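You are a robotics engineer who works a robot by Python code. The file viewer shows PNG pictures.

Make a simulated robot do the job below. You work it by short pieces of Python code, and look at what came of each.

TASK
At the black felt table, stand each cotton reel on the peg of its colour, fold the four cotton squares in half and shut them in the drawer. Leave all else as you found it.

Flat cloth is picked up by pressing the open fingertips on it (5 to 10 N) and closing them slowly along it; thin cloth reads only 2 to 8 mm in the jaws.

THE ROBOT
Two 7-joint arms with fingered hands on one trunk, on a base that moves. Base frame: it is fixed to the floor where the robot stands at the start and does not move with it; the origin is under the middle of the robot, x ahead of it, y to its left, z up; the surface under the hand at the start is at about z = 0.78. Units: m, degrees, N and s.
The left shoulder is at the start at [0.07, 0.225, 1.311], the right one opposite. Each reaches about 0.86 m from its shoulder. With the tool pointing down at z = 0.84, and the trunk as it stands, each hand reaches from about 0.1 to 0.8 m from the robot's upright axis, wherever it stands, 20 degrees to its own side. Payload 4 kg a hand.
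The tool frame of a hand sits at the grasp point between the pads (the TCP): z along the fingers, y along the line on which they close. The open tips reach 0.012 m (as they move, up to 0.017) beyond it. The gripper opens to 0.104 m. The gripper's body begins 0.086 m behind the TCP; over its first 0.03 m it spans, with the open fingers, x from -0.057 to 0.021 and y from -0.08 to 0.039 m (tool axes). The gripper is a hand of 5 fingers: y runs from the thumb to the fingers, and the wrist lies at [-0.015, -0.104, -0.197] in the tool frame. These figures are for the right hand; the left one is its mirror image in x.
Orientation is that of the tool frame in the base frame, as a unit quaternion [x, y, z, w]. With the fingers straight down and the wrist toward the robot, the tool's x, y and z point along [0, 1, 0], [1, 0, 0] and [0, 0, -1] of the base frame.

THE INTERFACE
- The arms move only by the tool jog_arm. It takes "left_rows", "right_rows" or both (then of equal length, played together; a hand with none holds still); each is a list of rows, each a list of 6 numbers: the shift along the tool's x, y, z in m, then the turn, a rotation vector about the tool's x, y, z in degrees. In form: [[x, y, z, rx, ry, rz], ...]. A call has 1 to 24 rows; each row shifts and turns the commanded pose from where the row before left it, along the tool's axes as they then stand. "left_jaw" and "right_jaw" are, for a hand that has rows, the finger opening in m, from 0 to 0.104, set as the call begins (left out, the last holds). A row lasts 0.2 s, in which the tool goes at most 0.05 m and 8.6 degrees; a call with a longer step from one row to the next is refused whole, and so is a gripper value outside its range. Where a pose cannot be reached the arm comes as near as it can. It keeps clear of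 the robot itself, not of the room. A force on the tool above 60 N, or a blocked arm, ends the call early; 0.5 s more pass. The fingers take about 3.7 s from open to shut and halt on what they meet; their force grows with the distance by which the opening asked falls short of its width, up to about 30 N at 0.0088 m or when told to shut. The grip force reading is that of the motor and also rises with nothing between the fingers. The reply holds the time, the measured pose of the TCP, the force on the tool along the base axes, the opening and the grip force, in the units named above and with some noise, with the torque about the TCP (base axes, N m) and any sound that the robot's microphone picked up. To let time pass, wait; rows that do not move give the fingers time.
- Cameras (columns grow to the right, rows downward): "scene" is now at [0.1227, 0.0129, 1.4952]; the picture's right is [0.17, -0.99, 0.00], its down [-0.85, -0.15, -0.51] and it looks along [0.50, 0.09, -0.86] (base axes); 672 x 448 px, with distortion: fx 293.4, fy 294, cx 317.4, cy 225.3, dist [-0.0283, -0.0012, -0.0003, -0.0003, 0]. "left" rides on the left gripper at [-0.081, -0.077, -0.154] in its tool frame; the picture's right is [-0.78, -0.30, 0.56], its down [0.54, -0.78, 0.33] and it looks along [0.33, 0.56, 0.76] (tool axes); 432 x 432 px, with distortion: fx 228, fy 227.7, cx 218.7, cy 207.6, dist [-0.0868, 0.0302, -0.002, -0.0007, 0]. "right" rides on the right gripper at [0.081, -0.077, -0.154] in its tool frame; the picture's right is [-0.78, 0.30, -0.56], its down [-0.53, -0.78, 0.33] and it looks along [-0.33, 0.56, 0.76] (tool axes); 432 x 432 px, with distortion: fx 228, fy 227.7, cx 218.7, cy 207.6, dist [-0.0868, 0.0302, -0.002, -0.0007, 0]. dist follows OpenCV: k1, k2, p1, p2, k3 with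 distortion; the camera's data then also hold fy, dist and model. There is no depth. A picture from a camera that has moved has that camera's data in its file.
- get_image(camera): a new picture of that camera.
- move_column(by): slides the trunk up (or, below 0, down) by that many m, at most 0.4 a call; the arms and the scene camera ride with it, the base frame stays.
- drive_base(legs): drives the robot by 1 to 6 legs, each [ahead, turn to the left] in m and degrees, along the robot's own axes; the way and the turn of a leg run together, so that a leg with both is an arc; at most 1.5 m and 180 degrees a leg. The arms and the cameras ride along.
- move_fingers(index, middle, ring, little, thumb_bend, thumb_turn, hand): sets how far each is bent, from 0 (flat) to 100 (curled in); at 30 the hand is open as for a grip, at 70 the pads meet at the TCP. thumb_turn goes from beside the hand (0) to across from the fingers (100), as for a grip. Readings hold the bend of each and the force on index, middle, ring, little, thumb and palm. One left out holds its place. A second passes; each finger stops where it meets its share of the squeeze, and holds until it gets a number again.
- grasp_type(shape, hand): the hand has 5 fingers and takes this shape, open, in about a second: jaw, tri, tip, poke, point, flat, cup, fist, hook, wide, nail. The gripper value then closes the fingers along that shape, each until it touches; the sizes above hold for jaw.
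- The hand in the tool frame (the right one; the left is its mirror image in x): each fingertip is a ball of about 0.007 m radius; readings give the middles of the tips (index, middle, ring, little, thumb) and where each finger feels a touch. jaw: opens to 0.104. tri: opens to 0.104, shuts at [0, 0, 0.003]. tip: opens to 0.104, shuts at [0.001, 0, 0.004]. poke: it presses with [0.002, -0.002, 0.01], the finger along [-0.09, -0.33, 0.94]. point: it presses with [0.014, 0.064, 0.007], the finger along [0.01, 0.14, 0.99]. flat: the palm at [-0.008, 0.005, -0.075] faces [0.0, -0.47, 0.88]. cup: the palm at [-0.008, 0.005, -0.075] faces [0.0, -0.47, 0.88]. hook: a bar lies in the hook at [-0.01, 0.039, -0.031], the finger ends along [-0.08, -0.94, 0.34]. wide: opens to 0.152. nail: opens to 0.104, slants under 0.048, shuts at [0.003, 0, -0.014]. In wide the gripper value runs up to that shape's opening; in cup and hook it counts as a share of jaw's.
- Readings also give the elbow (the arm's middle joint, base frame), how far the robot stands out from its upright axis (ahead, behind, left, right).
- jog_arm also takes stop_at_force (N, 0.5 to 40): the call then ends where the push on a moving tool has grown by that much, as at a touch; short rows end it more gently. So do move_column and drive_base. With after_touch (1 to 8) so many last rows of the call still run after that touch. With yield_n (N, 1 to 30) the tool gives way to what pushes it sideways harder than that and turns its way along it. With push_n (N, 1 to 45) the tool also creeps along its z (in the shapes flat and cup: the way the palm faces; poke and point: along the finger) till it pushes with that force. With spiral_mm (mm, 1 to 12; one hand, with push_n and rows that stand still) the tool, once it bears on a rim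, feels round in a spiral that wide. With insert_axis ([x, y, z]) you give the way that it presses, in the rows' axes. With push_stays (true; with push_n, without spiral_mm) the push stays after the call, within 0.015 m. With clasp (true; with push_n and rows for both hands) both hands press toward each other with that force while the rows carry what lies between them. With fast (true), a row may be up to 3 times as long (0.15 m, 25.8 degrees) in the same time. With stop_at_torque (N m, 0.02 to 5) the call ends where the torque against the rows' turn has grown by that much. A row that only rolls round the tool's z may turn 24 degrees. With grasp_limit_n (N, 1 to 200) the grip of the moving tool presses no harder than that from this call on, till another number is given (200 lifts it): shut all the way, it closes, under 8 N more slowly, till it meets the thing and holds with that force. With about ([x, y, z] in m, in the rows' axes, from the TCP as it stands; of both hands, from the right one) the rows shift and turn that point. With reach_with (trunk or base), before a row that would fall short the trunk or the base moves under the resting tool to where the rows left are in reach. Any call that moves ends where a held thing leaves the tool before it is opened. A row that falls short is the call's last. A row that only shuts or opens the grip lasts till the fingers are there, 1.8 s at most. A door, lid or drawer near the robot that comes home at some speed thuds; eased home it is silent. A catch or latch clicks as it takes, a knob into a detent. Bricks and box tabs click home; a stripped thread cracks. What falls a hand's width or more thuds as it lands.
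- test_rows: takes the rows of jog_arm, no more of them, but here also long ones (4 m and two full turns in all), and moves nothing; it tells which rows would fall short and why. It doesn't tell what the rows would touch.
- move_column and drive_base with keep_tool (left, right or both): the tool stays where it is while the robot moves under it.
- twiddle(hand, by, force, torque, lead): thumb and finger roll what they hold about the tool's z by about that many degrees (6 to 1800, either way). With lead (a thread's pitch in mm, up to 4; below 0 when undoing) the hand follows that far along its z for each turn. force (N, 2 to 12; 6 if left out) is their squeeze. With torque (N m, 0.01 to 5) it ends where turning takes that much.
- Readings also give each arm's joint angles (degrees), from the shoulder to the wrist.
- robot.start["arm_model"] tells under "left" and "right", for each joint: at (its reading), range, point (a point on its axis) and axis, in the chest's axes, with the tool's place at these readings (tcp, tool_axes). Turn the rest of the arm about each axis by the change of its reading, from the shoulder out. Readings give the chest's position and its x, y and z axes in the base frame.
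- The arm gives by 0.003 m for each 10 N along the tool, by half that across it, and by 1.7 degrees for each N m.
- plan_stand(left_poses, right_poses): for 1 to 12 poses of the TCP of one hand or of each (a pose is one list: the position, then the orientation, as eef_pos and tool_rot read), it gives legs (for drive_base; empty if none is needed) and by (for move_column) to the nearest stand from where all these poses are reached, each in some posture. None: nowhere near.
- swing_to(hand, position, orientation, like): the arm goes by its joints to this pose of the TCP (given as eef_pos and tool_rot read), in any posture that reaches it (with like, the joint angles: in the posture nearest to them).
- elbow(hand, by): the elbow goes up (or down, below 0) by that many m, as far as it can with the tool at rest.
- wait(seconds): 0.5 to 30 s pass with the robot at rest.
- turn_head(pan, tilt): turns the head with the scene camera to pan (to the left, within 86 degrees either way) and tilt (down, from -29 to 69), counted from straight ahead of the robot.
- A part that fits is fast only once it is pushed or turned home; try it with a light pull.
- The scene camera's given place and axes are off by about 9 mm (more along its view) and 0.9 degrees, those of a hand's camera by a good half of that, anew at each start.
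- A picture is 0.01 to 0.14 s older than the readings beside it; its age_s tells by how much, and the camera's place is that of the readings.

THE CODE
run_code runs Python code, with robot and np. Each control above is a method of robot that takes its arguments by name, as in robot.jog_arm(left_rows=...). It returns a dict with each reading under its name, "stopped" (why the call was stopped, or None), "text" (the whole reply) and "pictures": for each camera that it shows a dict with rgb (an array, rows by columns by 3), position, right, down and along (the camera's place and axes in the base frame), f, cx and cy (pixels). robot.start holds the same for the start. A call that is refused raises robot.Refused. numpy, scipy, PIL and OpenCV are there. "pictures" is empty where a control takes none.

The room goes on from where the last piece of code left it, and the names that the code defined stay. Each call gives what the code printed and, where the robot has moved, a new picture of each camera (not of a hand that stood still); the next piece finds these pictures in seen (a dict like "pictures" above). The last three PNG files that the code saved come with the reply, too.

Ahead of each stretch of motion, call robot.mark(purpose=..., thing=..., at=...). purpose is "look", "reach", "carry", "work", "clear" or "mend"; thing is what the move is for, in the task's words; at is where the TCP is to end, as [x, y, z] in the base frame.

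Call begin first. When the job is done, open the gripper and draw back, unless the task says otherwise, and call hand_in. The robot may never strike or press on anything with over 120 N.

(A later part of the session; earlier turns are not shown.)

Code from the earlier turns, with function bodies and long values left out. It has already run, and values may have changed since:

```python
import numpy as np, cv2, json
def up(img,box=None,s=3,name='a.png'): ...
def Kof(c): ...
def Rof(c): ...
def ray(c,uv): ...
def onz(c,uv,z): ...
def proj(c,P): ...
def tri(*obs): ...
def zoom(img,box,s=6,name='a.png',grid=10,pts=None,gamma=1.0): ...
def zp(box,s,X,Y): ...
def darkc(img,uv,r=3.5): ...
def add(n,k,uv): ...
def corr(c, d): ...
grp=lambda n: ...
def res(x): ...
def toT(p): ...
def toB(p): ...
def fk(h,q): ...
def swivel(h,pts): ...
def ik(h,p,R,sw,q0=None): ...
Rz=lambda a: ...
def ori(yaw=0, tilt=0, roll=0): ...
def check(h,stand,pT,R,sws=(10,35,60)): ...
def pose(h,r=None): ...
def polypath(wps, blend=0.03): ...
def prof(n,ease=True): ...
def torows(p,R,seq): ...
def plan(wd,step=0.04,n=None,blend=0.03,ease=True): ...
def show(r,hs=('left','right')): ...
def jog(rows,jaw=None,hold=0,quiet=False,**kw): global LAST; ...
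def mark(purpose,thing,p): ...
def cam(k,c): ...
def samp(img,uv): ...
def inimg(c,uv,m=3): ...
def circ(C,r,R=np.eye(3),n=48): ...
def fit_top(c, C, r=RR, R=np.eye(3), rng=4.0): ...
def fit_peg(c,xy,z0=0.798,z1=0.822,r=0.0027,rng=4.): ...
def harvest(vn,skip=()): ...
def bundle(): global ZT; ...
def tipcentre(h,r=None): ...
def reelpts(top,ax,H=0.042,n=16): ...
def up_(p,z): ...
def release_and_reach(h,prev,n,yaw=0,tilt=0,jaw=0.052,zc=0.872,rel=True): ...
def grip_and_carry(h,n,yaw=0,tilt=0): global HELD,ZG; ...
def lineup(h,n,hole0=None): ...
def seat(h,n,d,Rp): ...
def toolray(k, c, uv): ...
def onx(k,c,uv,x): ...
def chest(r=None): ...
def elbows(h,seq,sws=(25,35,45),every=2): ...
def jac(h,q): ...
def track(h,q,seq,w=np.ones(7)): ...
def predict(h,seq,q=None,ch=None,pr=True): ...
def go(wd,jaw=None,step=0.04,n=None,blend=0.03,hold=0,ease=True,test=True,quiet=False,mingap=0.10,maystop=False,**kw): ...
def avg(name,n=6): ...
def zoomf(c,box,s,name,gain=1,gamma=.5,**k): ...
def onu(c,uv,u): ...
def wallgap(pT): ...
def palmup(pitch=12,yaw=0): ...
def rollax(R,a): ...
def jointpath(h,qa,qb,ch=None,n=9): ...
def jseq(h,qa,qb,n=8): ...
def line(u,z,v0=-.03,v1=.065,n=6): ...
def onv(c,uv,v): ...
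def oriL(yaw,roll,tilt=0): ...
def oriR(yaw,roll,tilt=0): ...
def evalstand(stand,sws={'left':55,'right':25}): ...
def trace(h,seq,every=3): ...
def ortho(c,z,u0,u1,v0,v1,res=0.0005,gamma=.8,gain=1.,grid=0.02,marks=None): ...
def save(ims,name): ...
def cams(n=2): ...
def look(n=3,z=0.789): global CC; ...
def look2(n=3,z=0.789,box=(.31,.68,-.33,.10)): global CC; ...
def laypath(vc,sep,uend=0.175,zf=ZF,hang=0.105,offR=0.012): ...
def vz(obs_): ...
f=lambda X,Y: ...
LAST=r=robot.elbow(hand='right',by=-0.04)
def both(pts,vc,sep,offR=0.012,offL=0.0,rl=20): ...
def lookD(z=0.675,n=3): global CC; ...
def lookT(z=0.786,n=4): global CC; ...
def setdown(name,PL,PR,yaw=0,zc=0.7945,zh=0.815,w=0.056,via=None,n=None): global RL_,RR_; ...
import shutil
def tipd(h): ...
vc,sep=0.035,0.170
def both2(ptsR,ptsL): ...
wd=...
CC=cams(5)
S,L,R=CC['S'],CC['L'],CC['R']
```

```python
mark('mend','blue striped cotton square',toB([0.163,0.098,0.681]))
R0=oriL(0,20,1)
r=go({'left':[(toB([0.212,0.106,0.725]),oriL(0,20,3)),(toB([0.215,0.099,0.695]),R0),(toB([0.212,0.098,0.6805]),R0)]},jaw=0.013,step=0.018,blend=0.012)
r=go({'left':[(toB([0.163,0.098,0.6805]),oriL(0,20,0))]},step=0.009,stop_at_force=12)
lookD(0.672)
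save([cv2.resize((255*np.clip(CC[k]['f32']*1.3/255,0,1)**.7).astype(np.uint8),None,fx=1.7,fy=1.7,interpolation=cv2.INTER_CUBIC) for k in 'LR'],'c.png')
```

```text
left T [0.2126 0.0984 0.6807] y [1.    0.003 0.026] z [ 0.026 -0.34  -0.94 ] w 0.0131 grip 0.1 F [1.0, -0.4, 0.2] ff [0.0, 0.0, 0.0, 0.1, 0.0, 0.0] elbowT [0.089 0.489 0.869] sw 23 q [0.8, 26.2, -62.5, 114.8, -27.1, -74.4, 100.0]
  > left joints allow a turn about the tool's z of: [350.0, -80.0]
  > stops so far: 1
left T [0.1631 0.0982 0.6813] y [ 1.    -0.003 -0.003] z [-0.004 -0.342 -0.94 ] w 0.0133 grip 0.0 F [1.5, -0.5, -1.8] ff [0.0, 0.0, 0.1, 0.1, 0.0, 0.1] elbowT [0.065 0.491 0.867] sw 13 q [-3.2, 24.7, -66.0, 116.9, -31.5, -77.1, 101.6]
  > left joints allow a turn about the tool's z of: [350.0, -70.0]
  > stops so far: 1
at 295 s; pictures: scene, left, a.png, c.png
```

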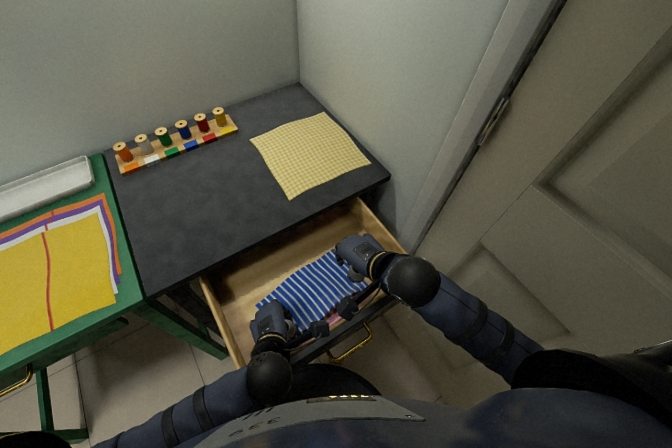

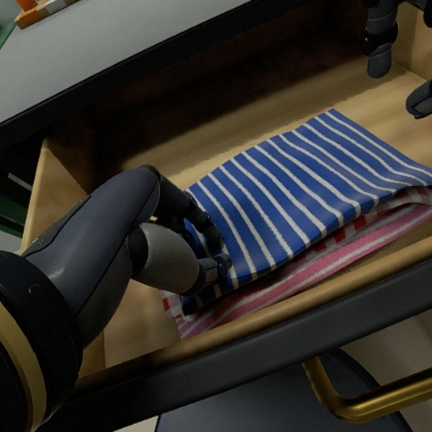

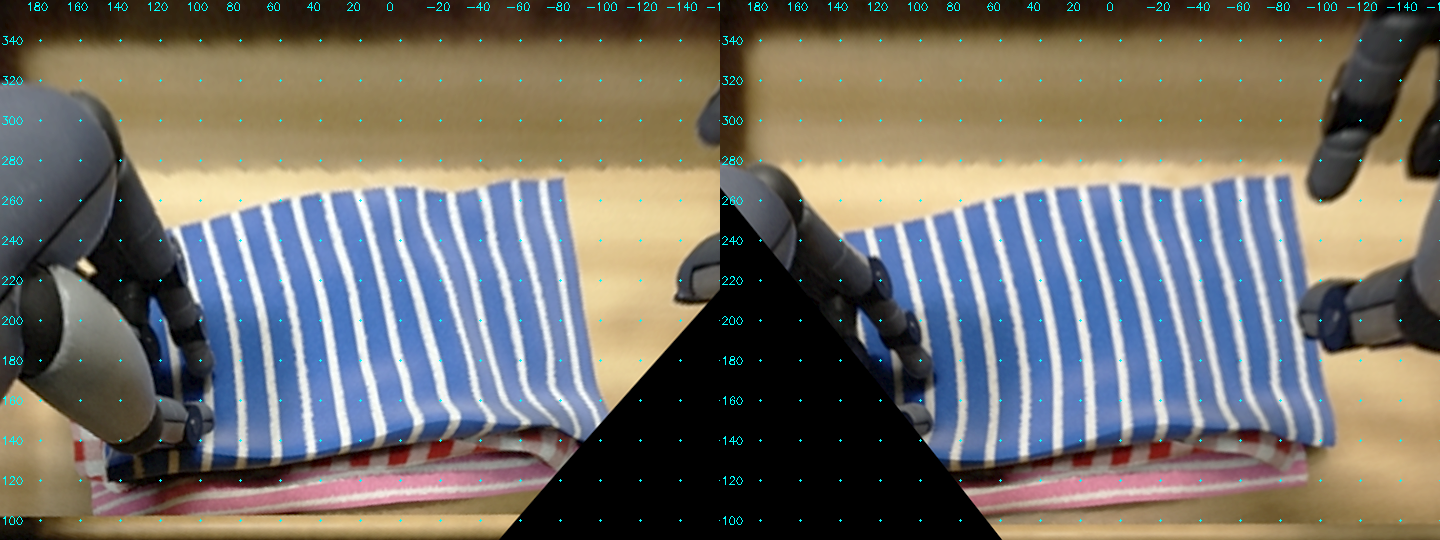

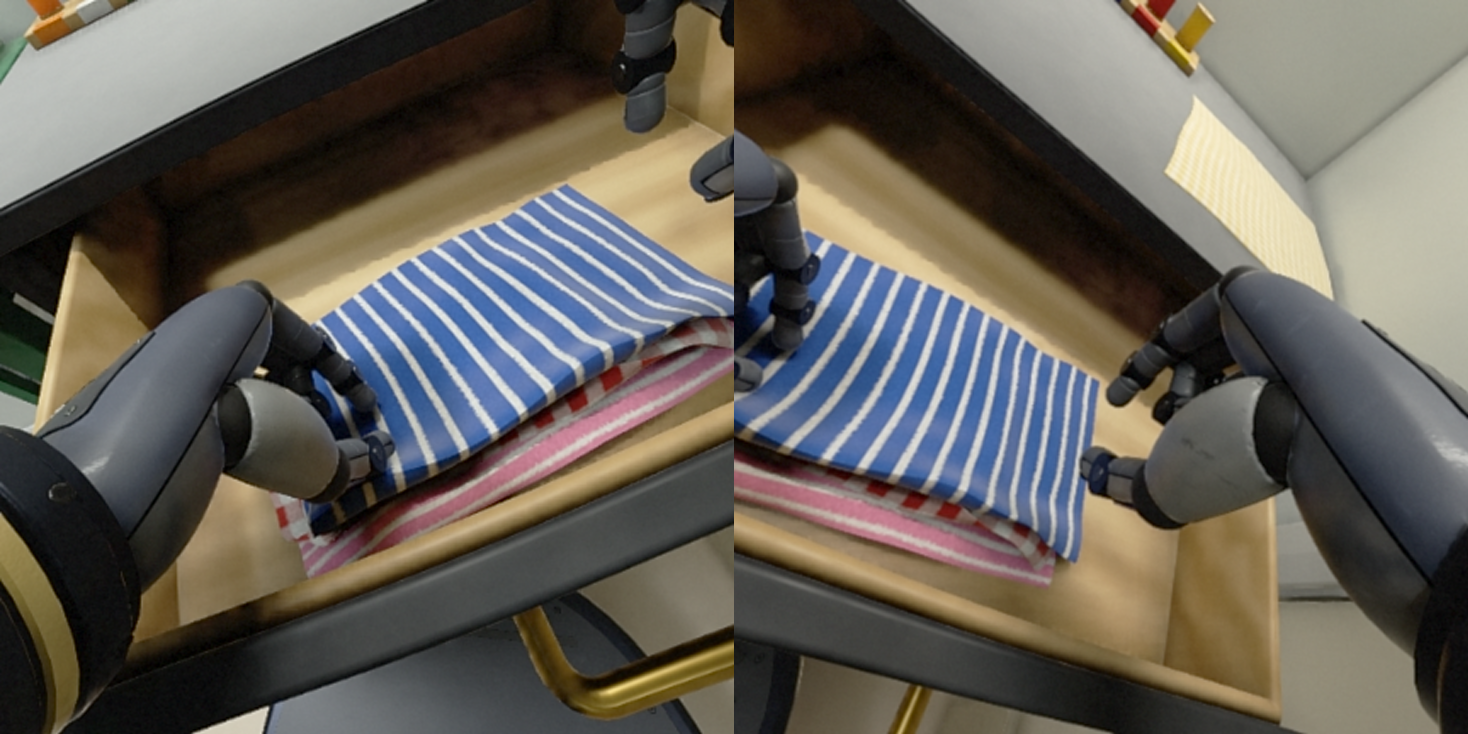

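```python
mark('clear','blue striped cotton square',toB([0.205,0.115,0.785]))
r=go({'left':[(toB([0.164,0.099,0.71]),oriL(0,20,2)),(toB([0.205,0.115,0.785]),oriL(0,20,5))]},step=0.02,blend=0.015)
lookD(0.672,5); S,L,R=CC['S'],CC['L'],CC['R']
a=zoomf(L,(175,190,432,400),4,'b.png',gamma=.6,gain=1.3,grid=10)
b=zoomf(R,(0,120,235,355),4,'c.png',gamma=.6,gain=1.3,grid=10)
```

```text
left T [0.2048 0.1157 0.7843] y [0.996 0.001 0.085] z [ 0.081 -0.343 -0.936] w 0.0133 grip 0.0 F [0.3, 0.0, -1.9] ff [0.0, 0.0, 0.0, 0.0, 0.0, 0.0] elbowT [0.093 0.497 0.874] sw 21 q [1.0, 27.8, -62.2, 133.8, -28.3, -89.6, 91.5]
  > left joints allow a turn about the tool's z of: [140.0, -50.0]
  > stops so far: 1
at 297 s; pictures: scene, left, a.png, b.png, c.png
```

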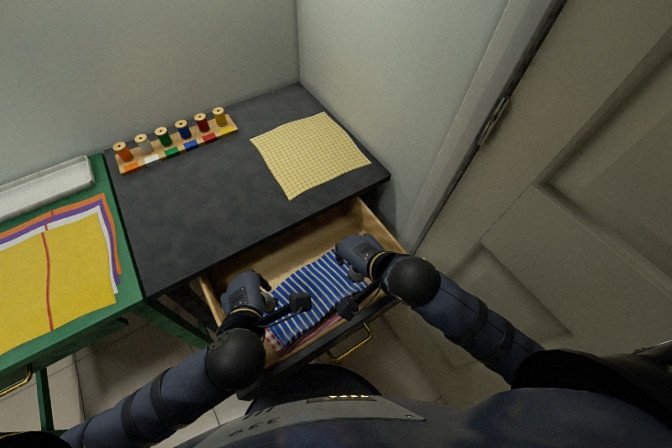

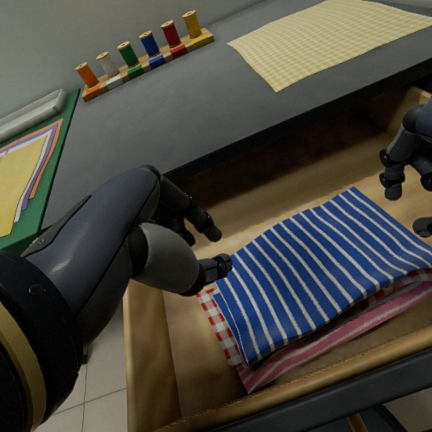

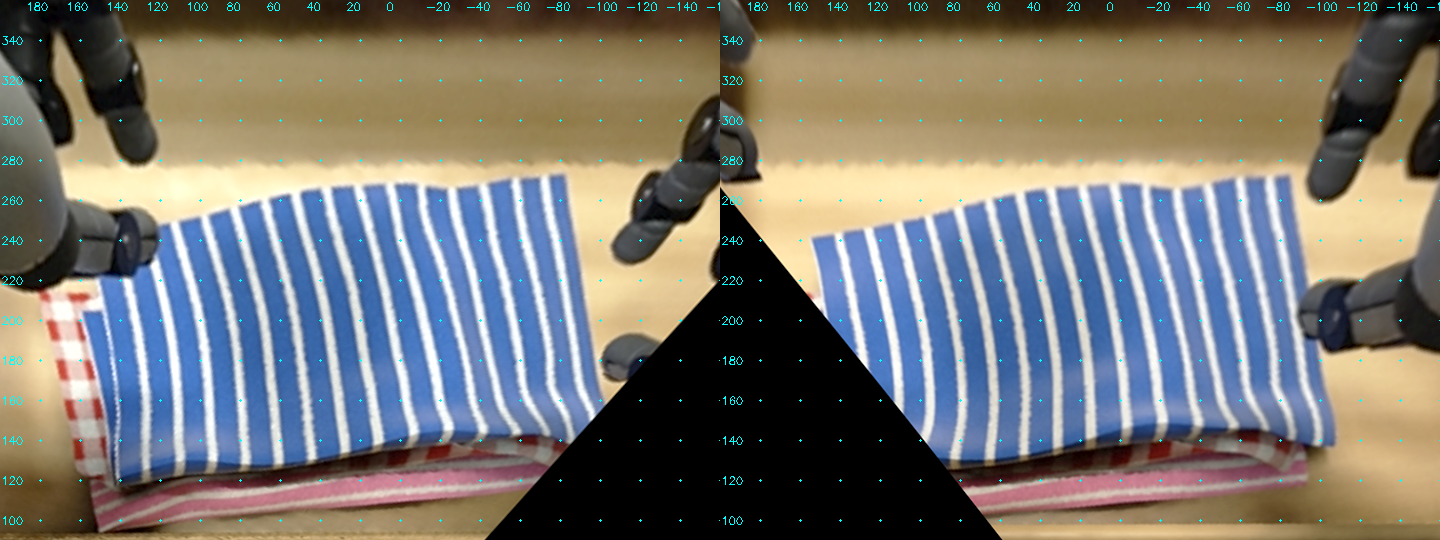

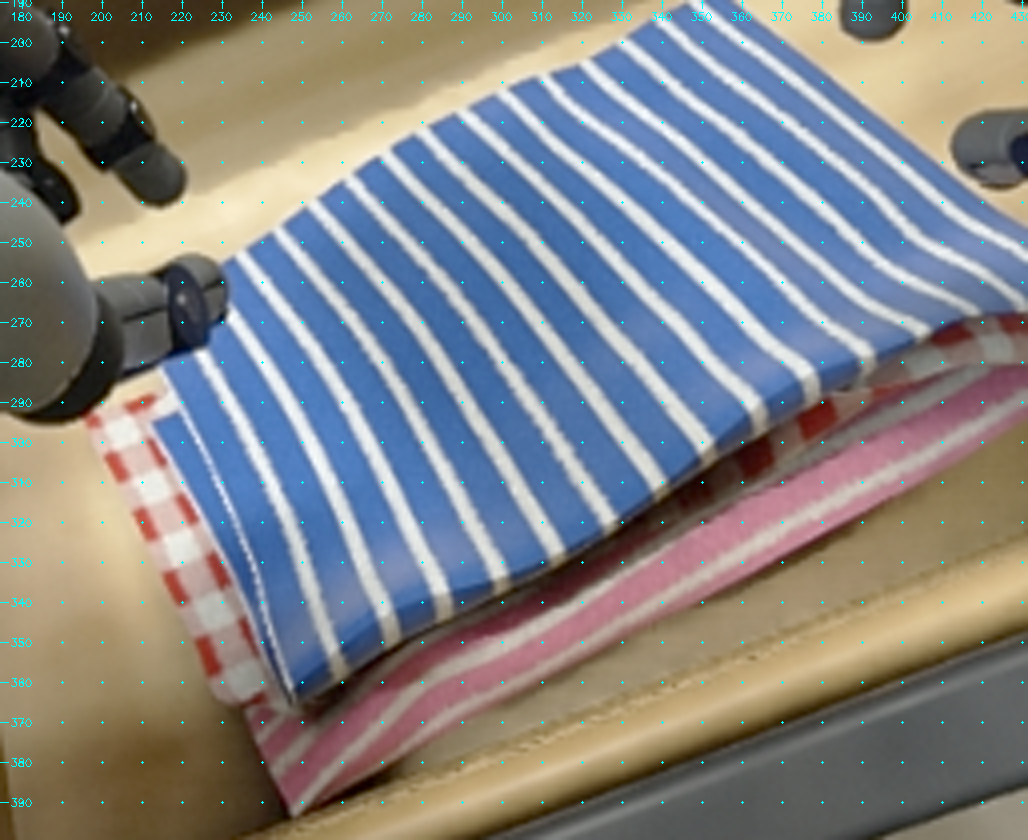

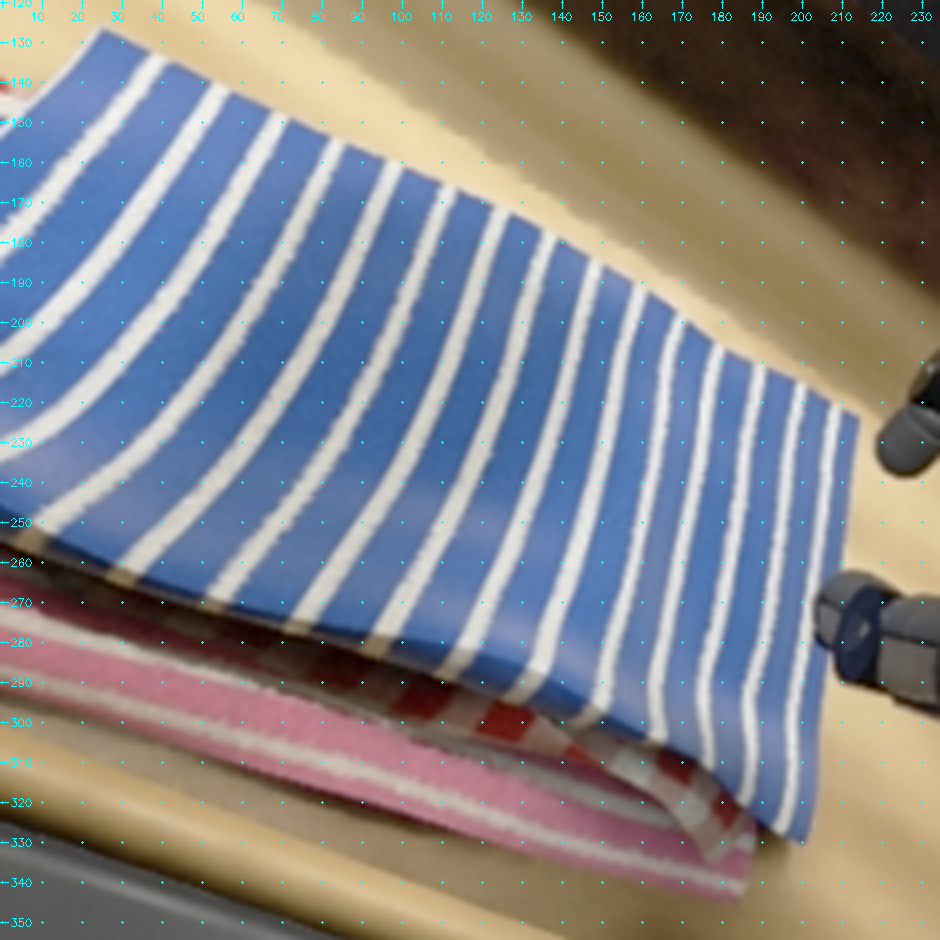

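```python
R0=oriL(0,12,7)
mark('mend','blue striped cotton square',toB([0.229,0.131,0.676]))
r=go({'left':[(toB([0.250,0.129,0.725]),oriL(0,14,7)),(toB([0.2555,0.131,0.695]),R0),(toB([0.2555,0.131,0.6775]),R0)]},step=0.018,blend=0.012)
r=jog({'left':[[0]*6]*5},push_n=4)
p,Rm=pose('left'); print([np.round(toT(p+Rm@np.array(t)),4) for t in np.array(LAST['left_fingertips'])[[0,4]]])
lookD(0.666,2); shutil.copy('a.png','b.png')
```

```text
left T [0.2553 0.1307 0.6779] y [0.992 0.003 0.126] z [ 0.124 -0.208 -0.97 ] w 0.0133 grip 0.2 F [-0.2, -0.5, 0.0] ff [0.0, 0.1, 0.0, 0.0, 0.0, 0.0] elbowT [0.106 0.495 0.876] sw 30 q [3.4, 28.3, -61.7, 113.3, -28.4, -78.1, 95.7]
  > left joints allow a turn about the tool's z of: [350.0, -80.0]
  > stops so far: 1
left T [0.2556 0.1301 0.6766] y [0.992 0.004 0.123] z [ 0.121 -0.208 -0.971] w 0.0114 grip 0.1 F [-1.5, 0.4, 4.5] ff [0.1, 0.1, 0.0, 0.0, 0.0, 0.1] elbowT [0.106 0.494 0.876] sw 30 q [3.4, 28.2, -61.5, 112.9, -28.4, -77.8, 95.7]
  > left joints allow a turn about the tool's z of: [350.0, -80.0]
  > stops so far: 1
[array([0.27  , 0.1305, 0.6753]), array([0.2422, 0.129 , 0.6713])]
at 301 s; pictures: scene, left, a.png, b.png
```

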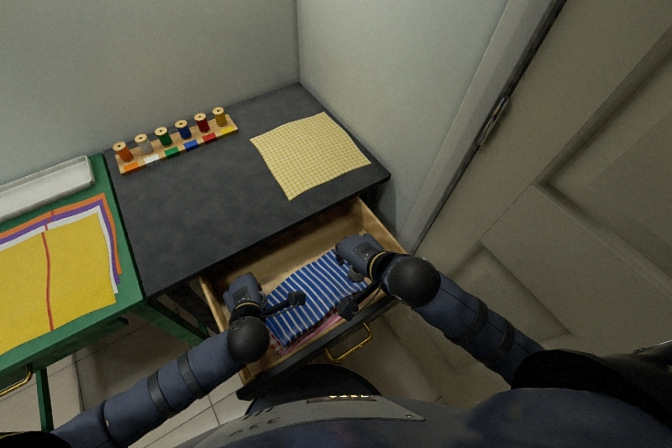

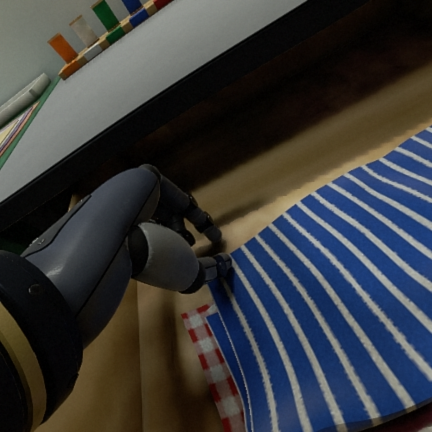

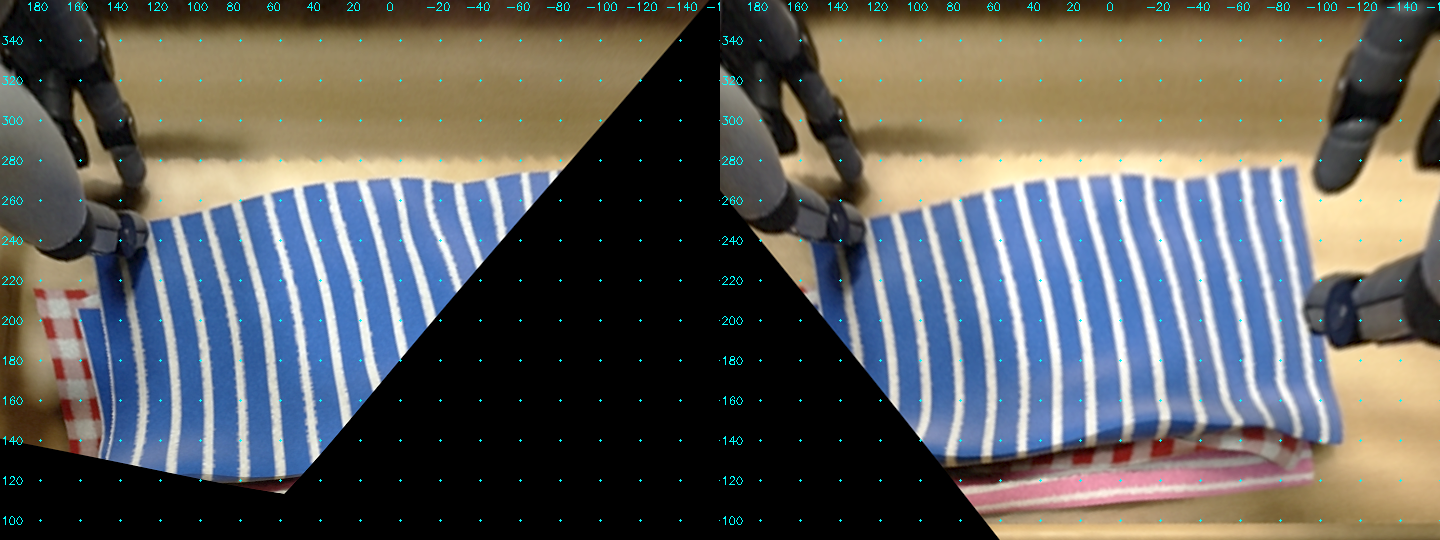

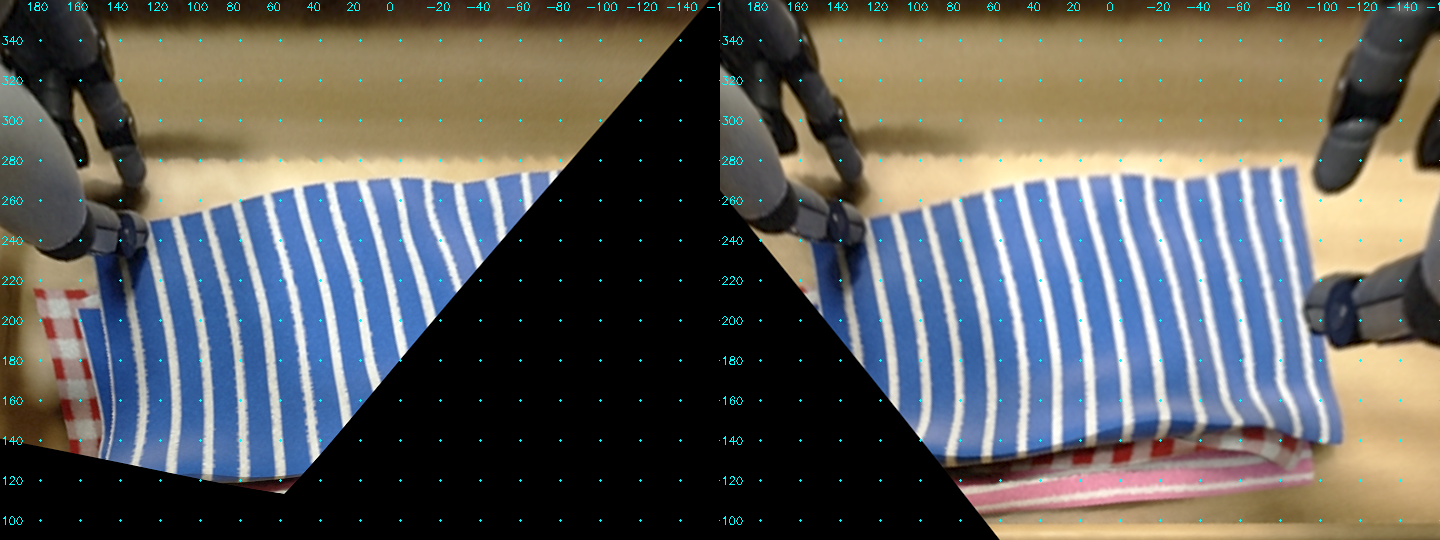

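```python
pL=toT(pose('left')[0]); tgt=pL+[-0.025,0.002,0.0003]
r=go({'left':[(toB(tgt),pose('left')[1])]},step=0.006)
lookD(0.666,2)
save([cv2.resize((255*np.clip(CC[k]['f32']*1.3/255,0,1)**.7).astype(np.uint8),None,fx=1.7,fy=1.7,interpolation=cv2.INTER_CUBIC) for k in 'LR'],'c.png')
```

```text
left T [0.2314 0.1322 0.676 ] y [0.992 0.004 0.126] z [ 0.124 -0.205 -0.971] w 0.015 grip 0.2 F [2.7, 0.0, 2.3] ff [0.0, 0.1, 0.0, 0.0, 0.0, 0.0] elbowT [0.091 0.497 0.873] sw 24 q [0.6, 27.6, -62.9, 114.3, -31.9, -79.3, 96.6]
  > left joints allow a turn about the tool's z of: [350.0, -80.0]
  > stops so far: 1
at 303 s; pictures: scene, left, a.png, c.png
```

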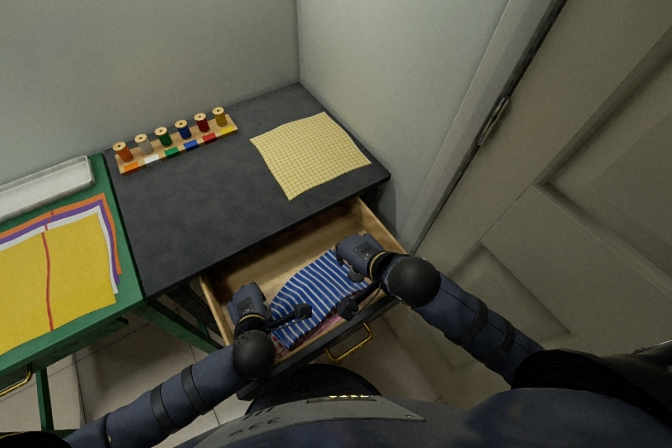

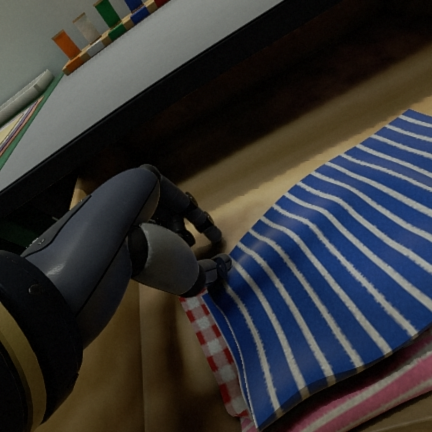

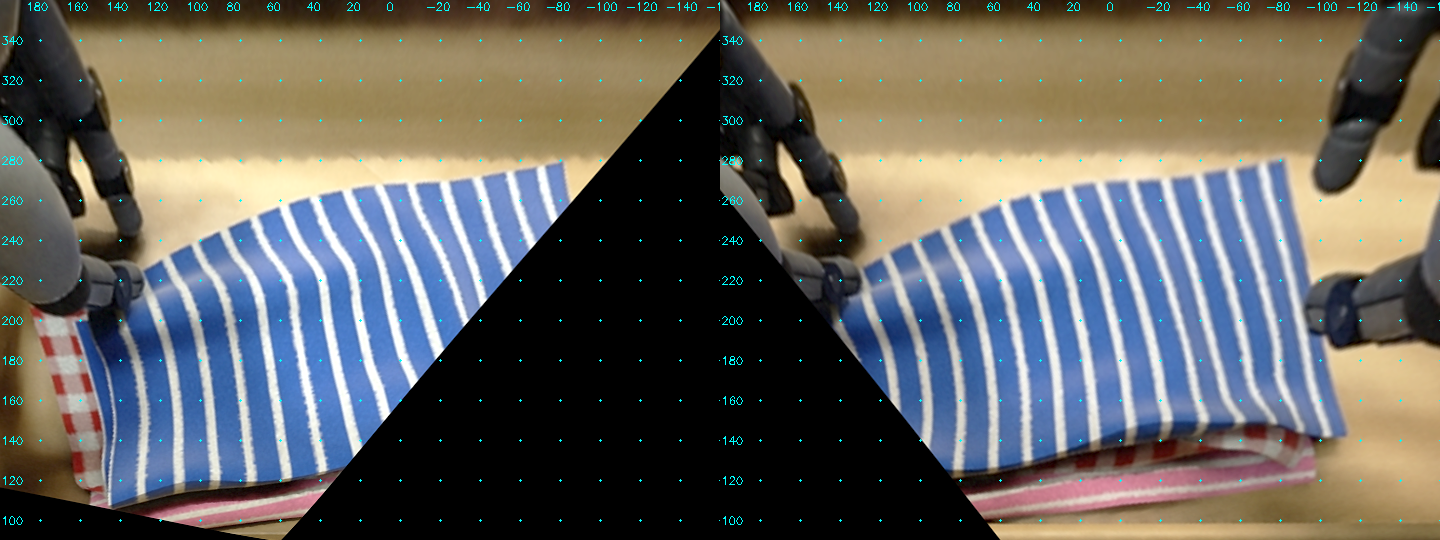

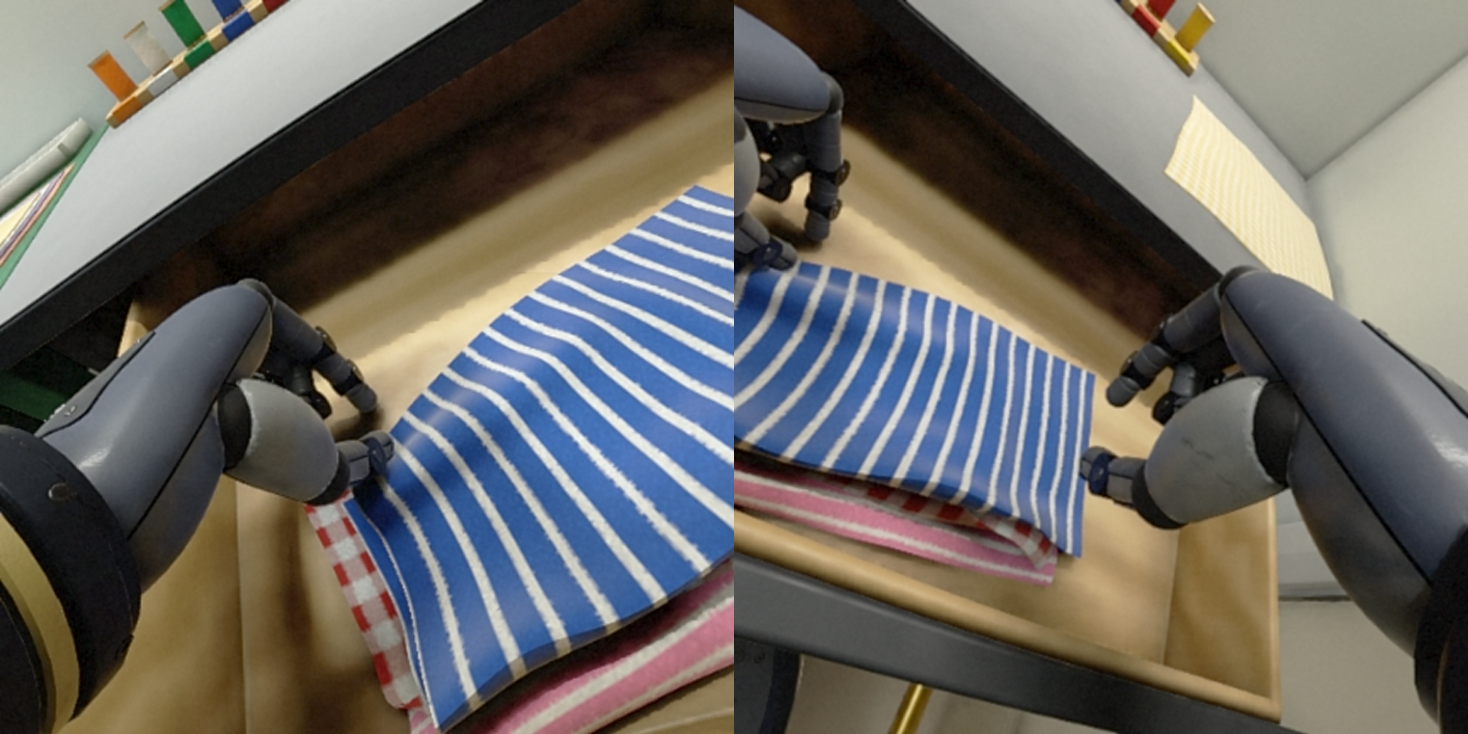

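```python
mark('clear','blue striped cotton square',toB([0.225,0.12,0.775]))
r=go({'left':[(toB([0.2315,0.132,0.70]),oriL(0,13,7)),(toB([0.215,0.120,0.775]),oriL(0,20,7))]},step=0.025,blend=0.015,quiet=True)
lookD(0.670,3); shutil.copy('a.png','b.png')
wd={'left':[(toB([0.26,0.10,0.85]),oriL(0,20,7)),(toB([0.41,0.03,0.865]),oriL(0,20,4)),(toB([0.505,-0.050,0.852]),oriL(-1.5,20,1))],
    'right':[(toB([0.25,-0.07,0.85]),oriR(0,0,7)),(toB([0.41,-0.138,0.865]),oriR(0,0,4)),(toB([0.503,-0.218,0.852]),oriR(-1.5,0,1))]}
rows,seq=plan(wd,0.04); predict('right',seq['right'])
```

```text
pred right elbow gap 0.110 at [-0.038 -0.202  0.908] wrist gap 0.075 low [-0.164 -0.194  0.881] end sw 31 margin j4 13 q [ 56.  10. -30.  53.  33. -63.  -4.]
at 304 s; pictures: scene, left, a.png, b.png
```

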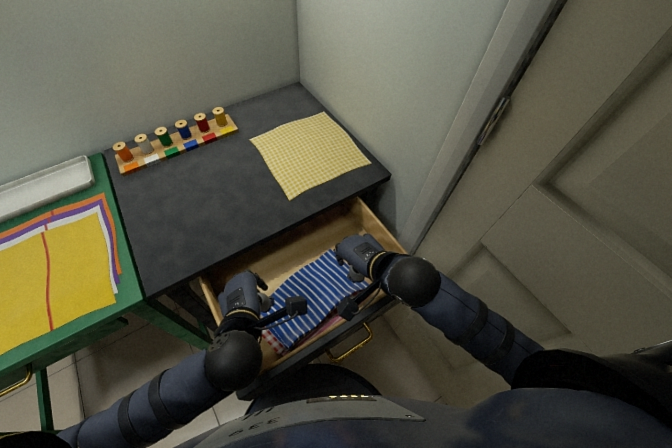

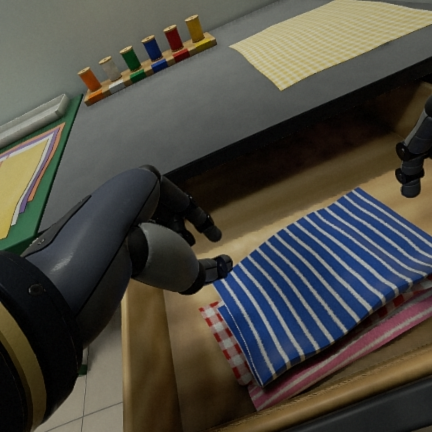

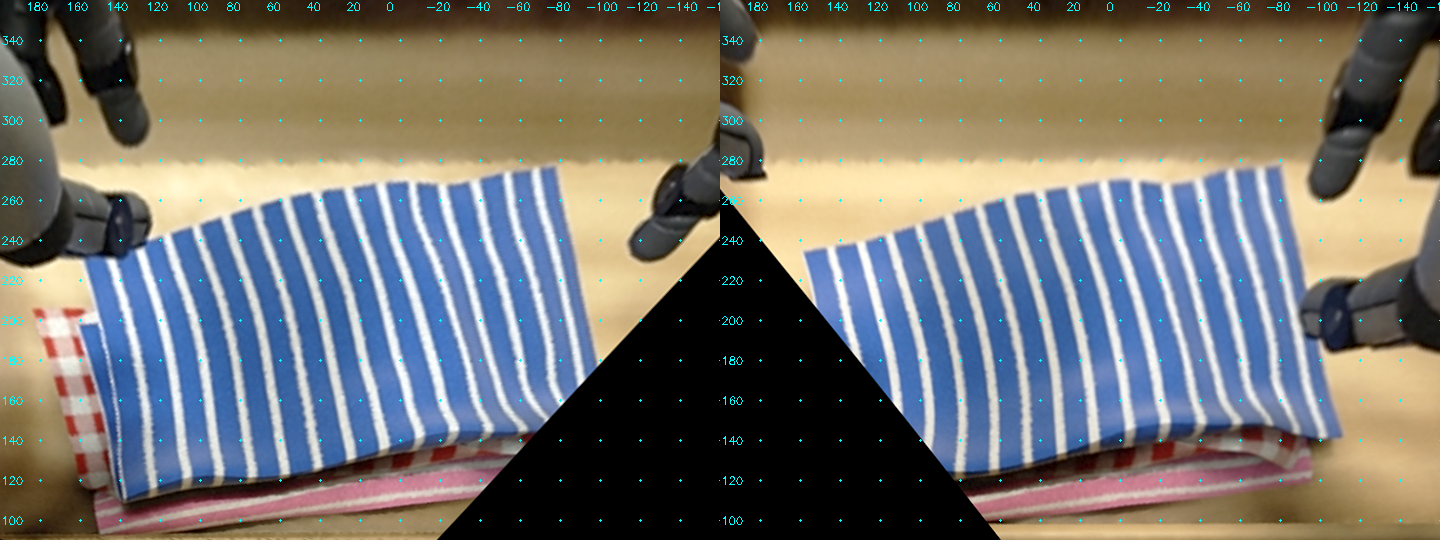

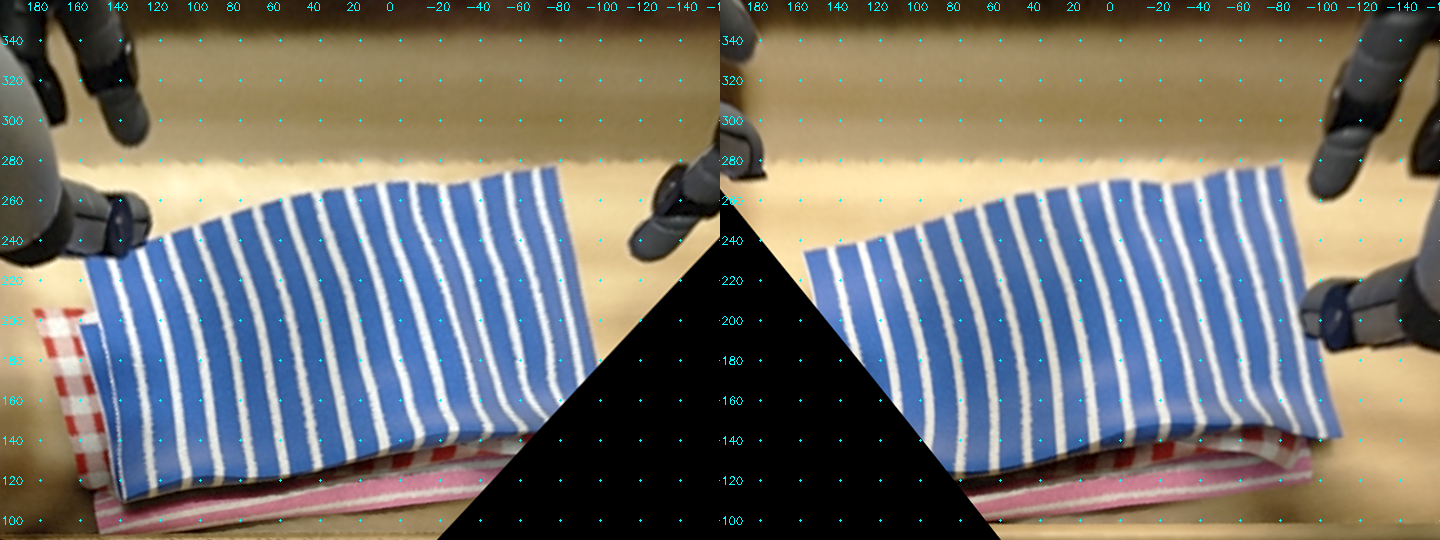

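```python
mark('reach','yellow checked cotton square',toB([0.52,-0.227,0.793]))
r=go(wd,jaw=0.056)
lookT(0.782,3)
```

```text
pred right elbow gap 0.110 at [-0.038 -0.202  0.908] wrist gap 0.075 low [-0.164 -0.194  0.881] end sw 31 margin j4 13 q [ 56.  10. -30.  53.  33. -63.  -4.]
left T [ 0.5053 -0.0499  0.8526] y [ 0.999 -0.027  0.017] z [ 0.007 -0.344 -0.939] w 0.0566 grip 0.1 F [-1.2, -0.4, -2.3] ff [0.1, 0.0, 0.0, 0.0, 0.0, 0.1] elbowT [0.257 0.298 0.949] sw 32 q [44.5, 5.5, -41.0, 77.2, 7.2, -74.2, 67.9]
right T [ 0.5033 -0.2181  0.8515] y [ 1.    -0.023  0.017] z [ 0.017  0.004 -1.   ] w 0.0549 grip 0.0 F [-0.5, 0.7, 0.3] ff [0.1, 0.0, 0.1, 0.0, 0.0, 0.0] elbowT [ 0.09  -0.191  1.003] sw 30 q [55.6, 9.7, -29.8, 52.8, 33.6, -63.4, -4.9]
  > left joints allow a turn about the tool's z of: [120.0, -80.0]
  > right joints allow a turn about the tool's z of: [80.0, -30.0]
  > stops so far: 1
at 307 s; pictures: scene, right, left, a.png
```

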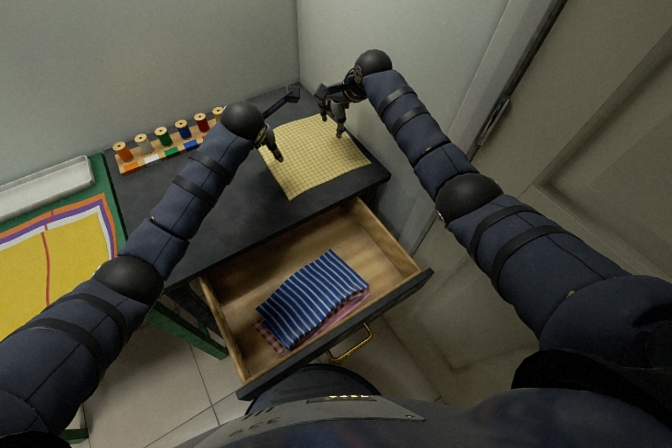

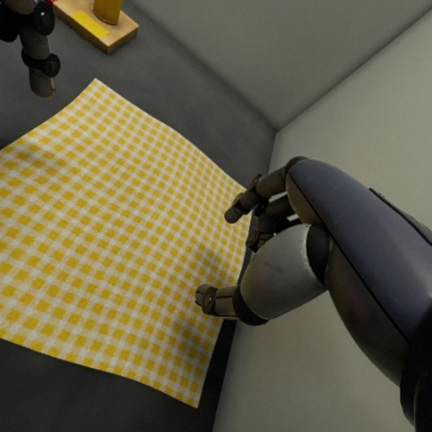

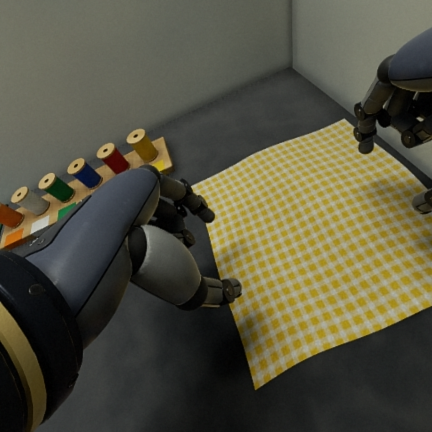

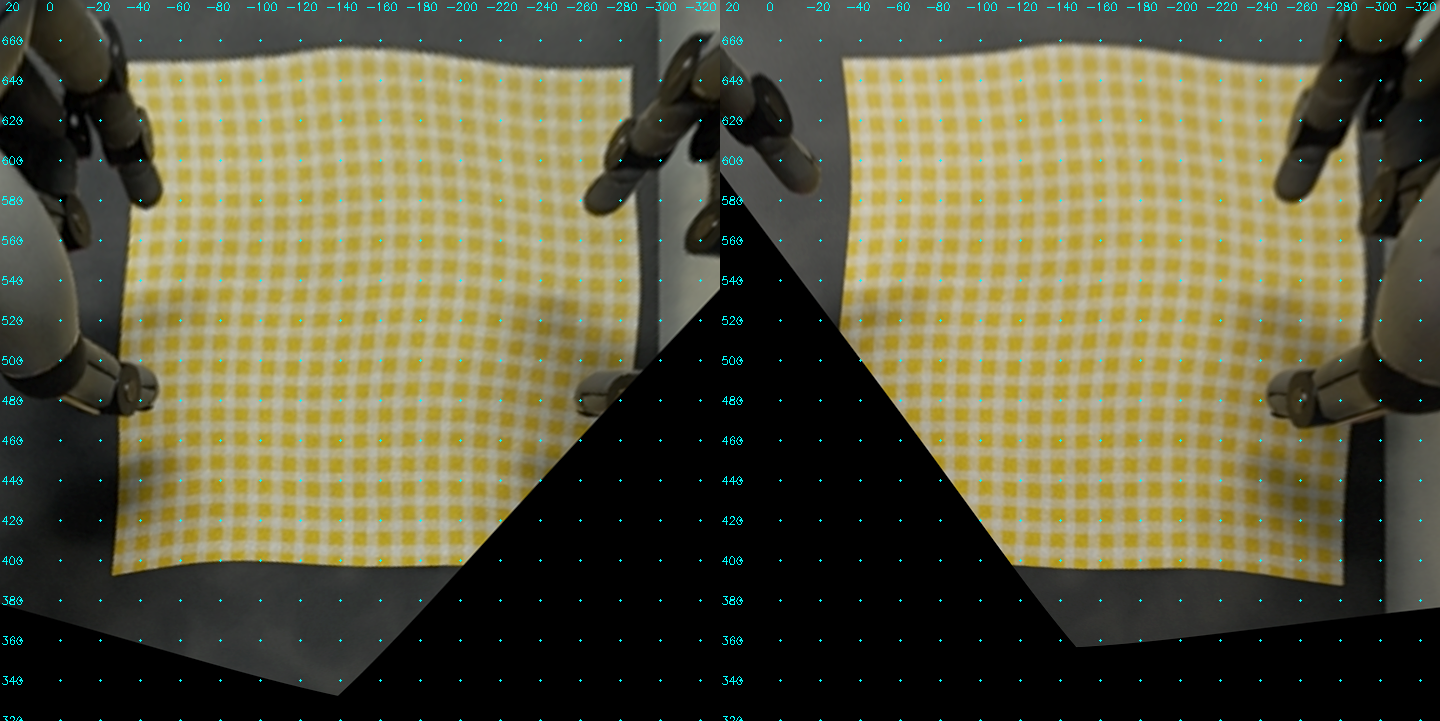

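```python
r=setdown('yellow checked cotton square',(0.5335,-0.0615),(0.532,-0.228),yaw=-2,w=0.056,zc=0.7935)
for h in ('left','right'):
    p,Rm=pose(h); print(h,[np.round(toT(p+Rm@np.array(t)),4) for t in np.array(LAST[h+'_fingertips'])[[0,4]]])
lookT(0.782,2)
```

```text
pred right elbow gap 0.121 at [ 0.106 -0.179  1.017] wrist gap 0.066 low [ 0.106 -0.179  1.017] end sw 29 margin j4 25 q [ 64.   3. -30.  27.  36. -51. -13.]
left T [ 0.5336 -0.0601  0.8145] y [ 0.999 -0.038 -0.003] z [-0.015 -0.344 -0.939] w 0.0566 grip 0.1 F [-0.6, -1.3, 0.9] ff [0.1, 0.0, 0.0, 0.1, 0.1, 0.0] elbowT [0.258 0.28  0.958] sw 32 q [46.8, 2.8, -40.5, 63.6, 8.5, -64.7, 65.3]
right T [ 0.5318 -0.2282  0.8144] y [ 0.999 -0.037  0.   ] z [ 0.     0.003 -1.   ] w 0.0549 grip 0.1 F [0.0, -1.1, 1.8] ff [0.0, 0.0, 0.1, 0.0, 0.1, 0.1] elbowT [ 0.127 -0.164  1.042] sw 28 q [63.5, 2.9, -29.3, 27.5, 35.3, -51.5, -13.3]
  > left joints allow a turn about the tool's z of: [90.0, -50.0]
  > right joints allow a turn about the tool's z of: [50.0, -10.0]
  > stops so far: 1
left T [ 0.533  -0.0634  0.7921] y [ 0.999 -0.032  0.004] z [-0.008 -0.343 -0.939] w 0.0563 grip 0.0 F [-0.3, 1.3, 6.9] ff [0.0, 0.1, 0.0, 0.1, 6.1, 0.0] elbowT [0.253 0.274 0.955] sw 31 q [46.1, 1.5, -41.0, 59.5, 6.6, -60.9, 66.3]
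right T [ 0.5318 -0.2283  0.7921] y [ 0.999 -0.039 -0.   ] z [-0.001 -0.008 -1.   ] w 0.0553 grip 0.1 F [0.2, 0.3, 6.9] ff [0.3, 0.0, 0.1, 0.1, 0.0, 0.0] elbowT [ 0.137 -0.152  1.053] sw 27 q [65.5, 0.4, -28.6, 17.9, 36.4, -45.5, -17.4]
  > left joints allow a turn about the tool's z of: [90.0, -50.0]
  > right joints allow a turn about the tool's z of: [40.0, 0.0]
  > stops so far: 1
left [array([ 0.567 , -0.0669,  0.7884]), array([ 0.4972, -0.0636,  0.7892])]
right [array([ 0.5662, -0.2297,  0.7872]), array([ 0.4959, -0.2281,  0.789 ])]
at 311 s; pictures: scene, right, left, a.png
```

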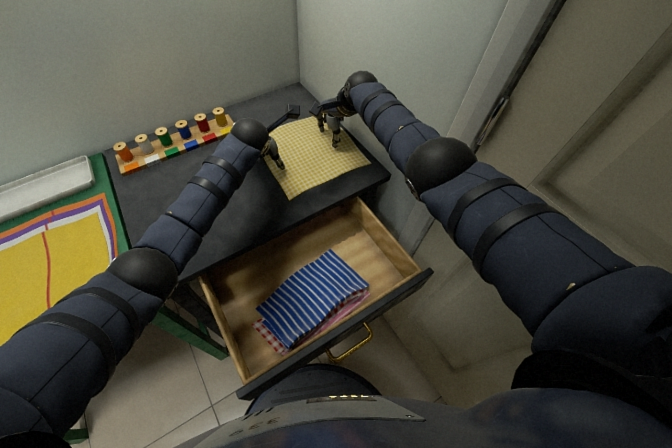

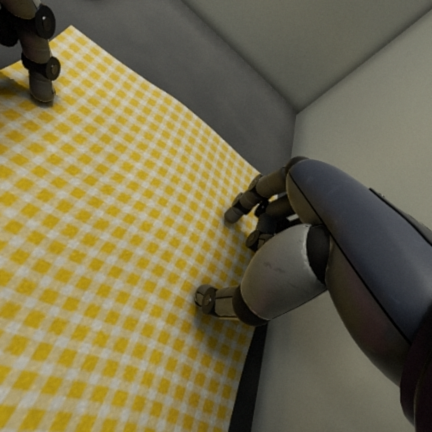

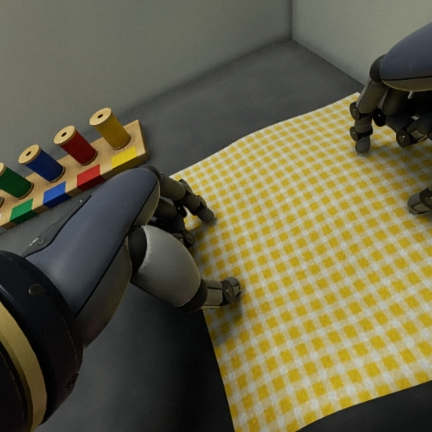

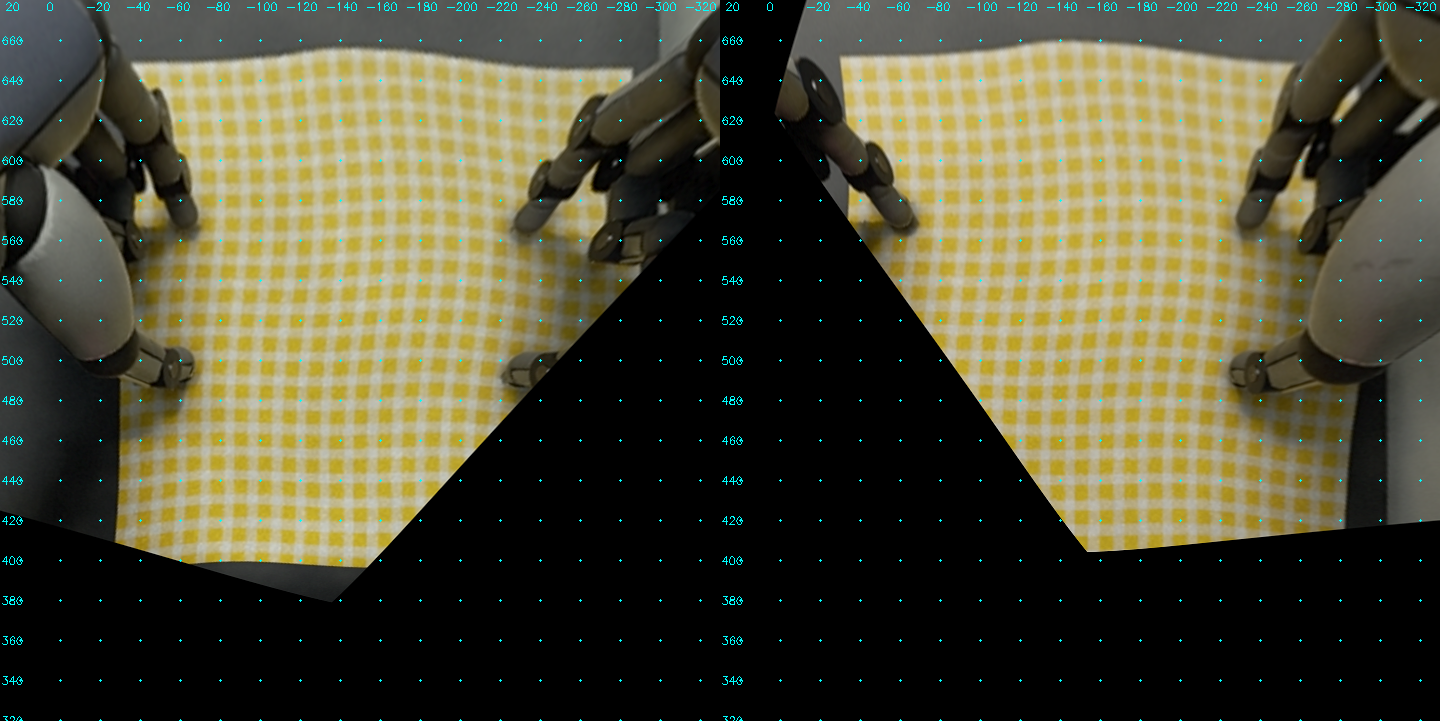

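```python
mark('work','yellow checked cotton square',pose('right')[0])
r=jog({'left':[[0]*6]*8,'right':[[0]*6]*8},jaw=0.0,push_n=6,grasp_limit_n=20)
print(tipd('left'),tipd('right'))
lookT(0.782,2)
```

```text
left T [ 0.532  -0.0661  0.793 ] y [ 0.999 -0.035  0.004] z [-0.008 -0.346 -0.938] w 0.0 grip 20.2 F [-2.2, -0.8, 7.4] ff [0.0, 0.1, 0.0, 0.0, 6.7, 0.0] elbowT [0.253 0.273 0.955] sw 31 q [46.1, 1.2, -40.9, 59.4, 6.6, -60.7, 66.4]
right T [ 0.5308 -0.2288  0.7929] y [ 0.999 -0.039 -0.003] z [-0.004 -0.008 -1.   ] w 0.0 grip 20.0 F [-1.7, 0.2, 5.1] ff [0.1, 0.0, 0.1, 0.0, 0.0, 0.1] elbowT [ 0.136 -0.153  1.052] sw 27 q [65.4, 0.5, -28.6, 18.3, 36.2, -46.0, -17.2]
  > left joints allow a turn about the tool's z of: [50.0, -50.0]
  > right joints allow a turn about the tool's z of: [40.0, 0.0]
  > stops so far: 1
(0.0142, -0.0009) (0.0133, -0.0024)
at 317 s; pictures: scene, right, left, a.png
```

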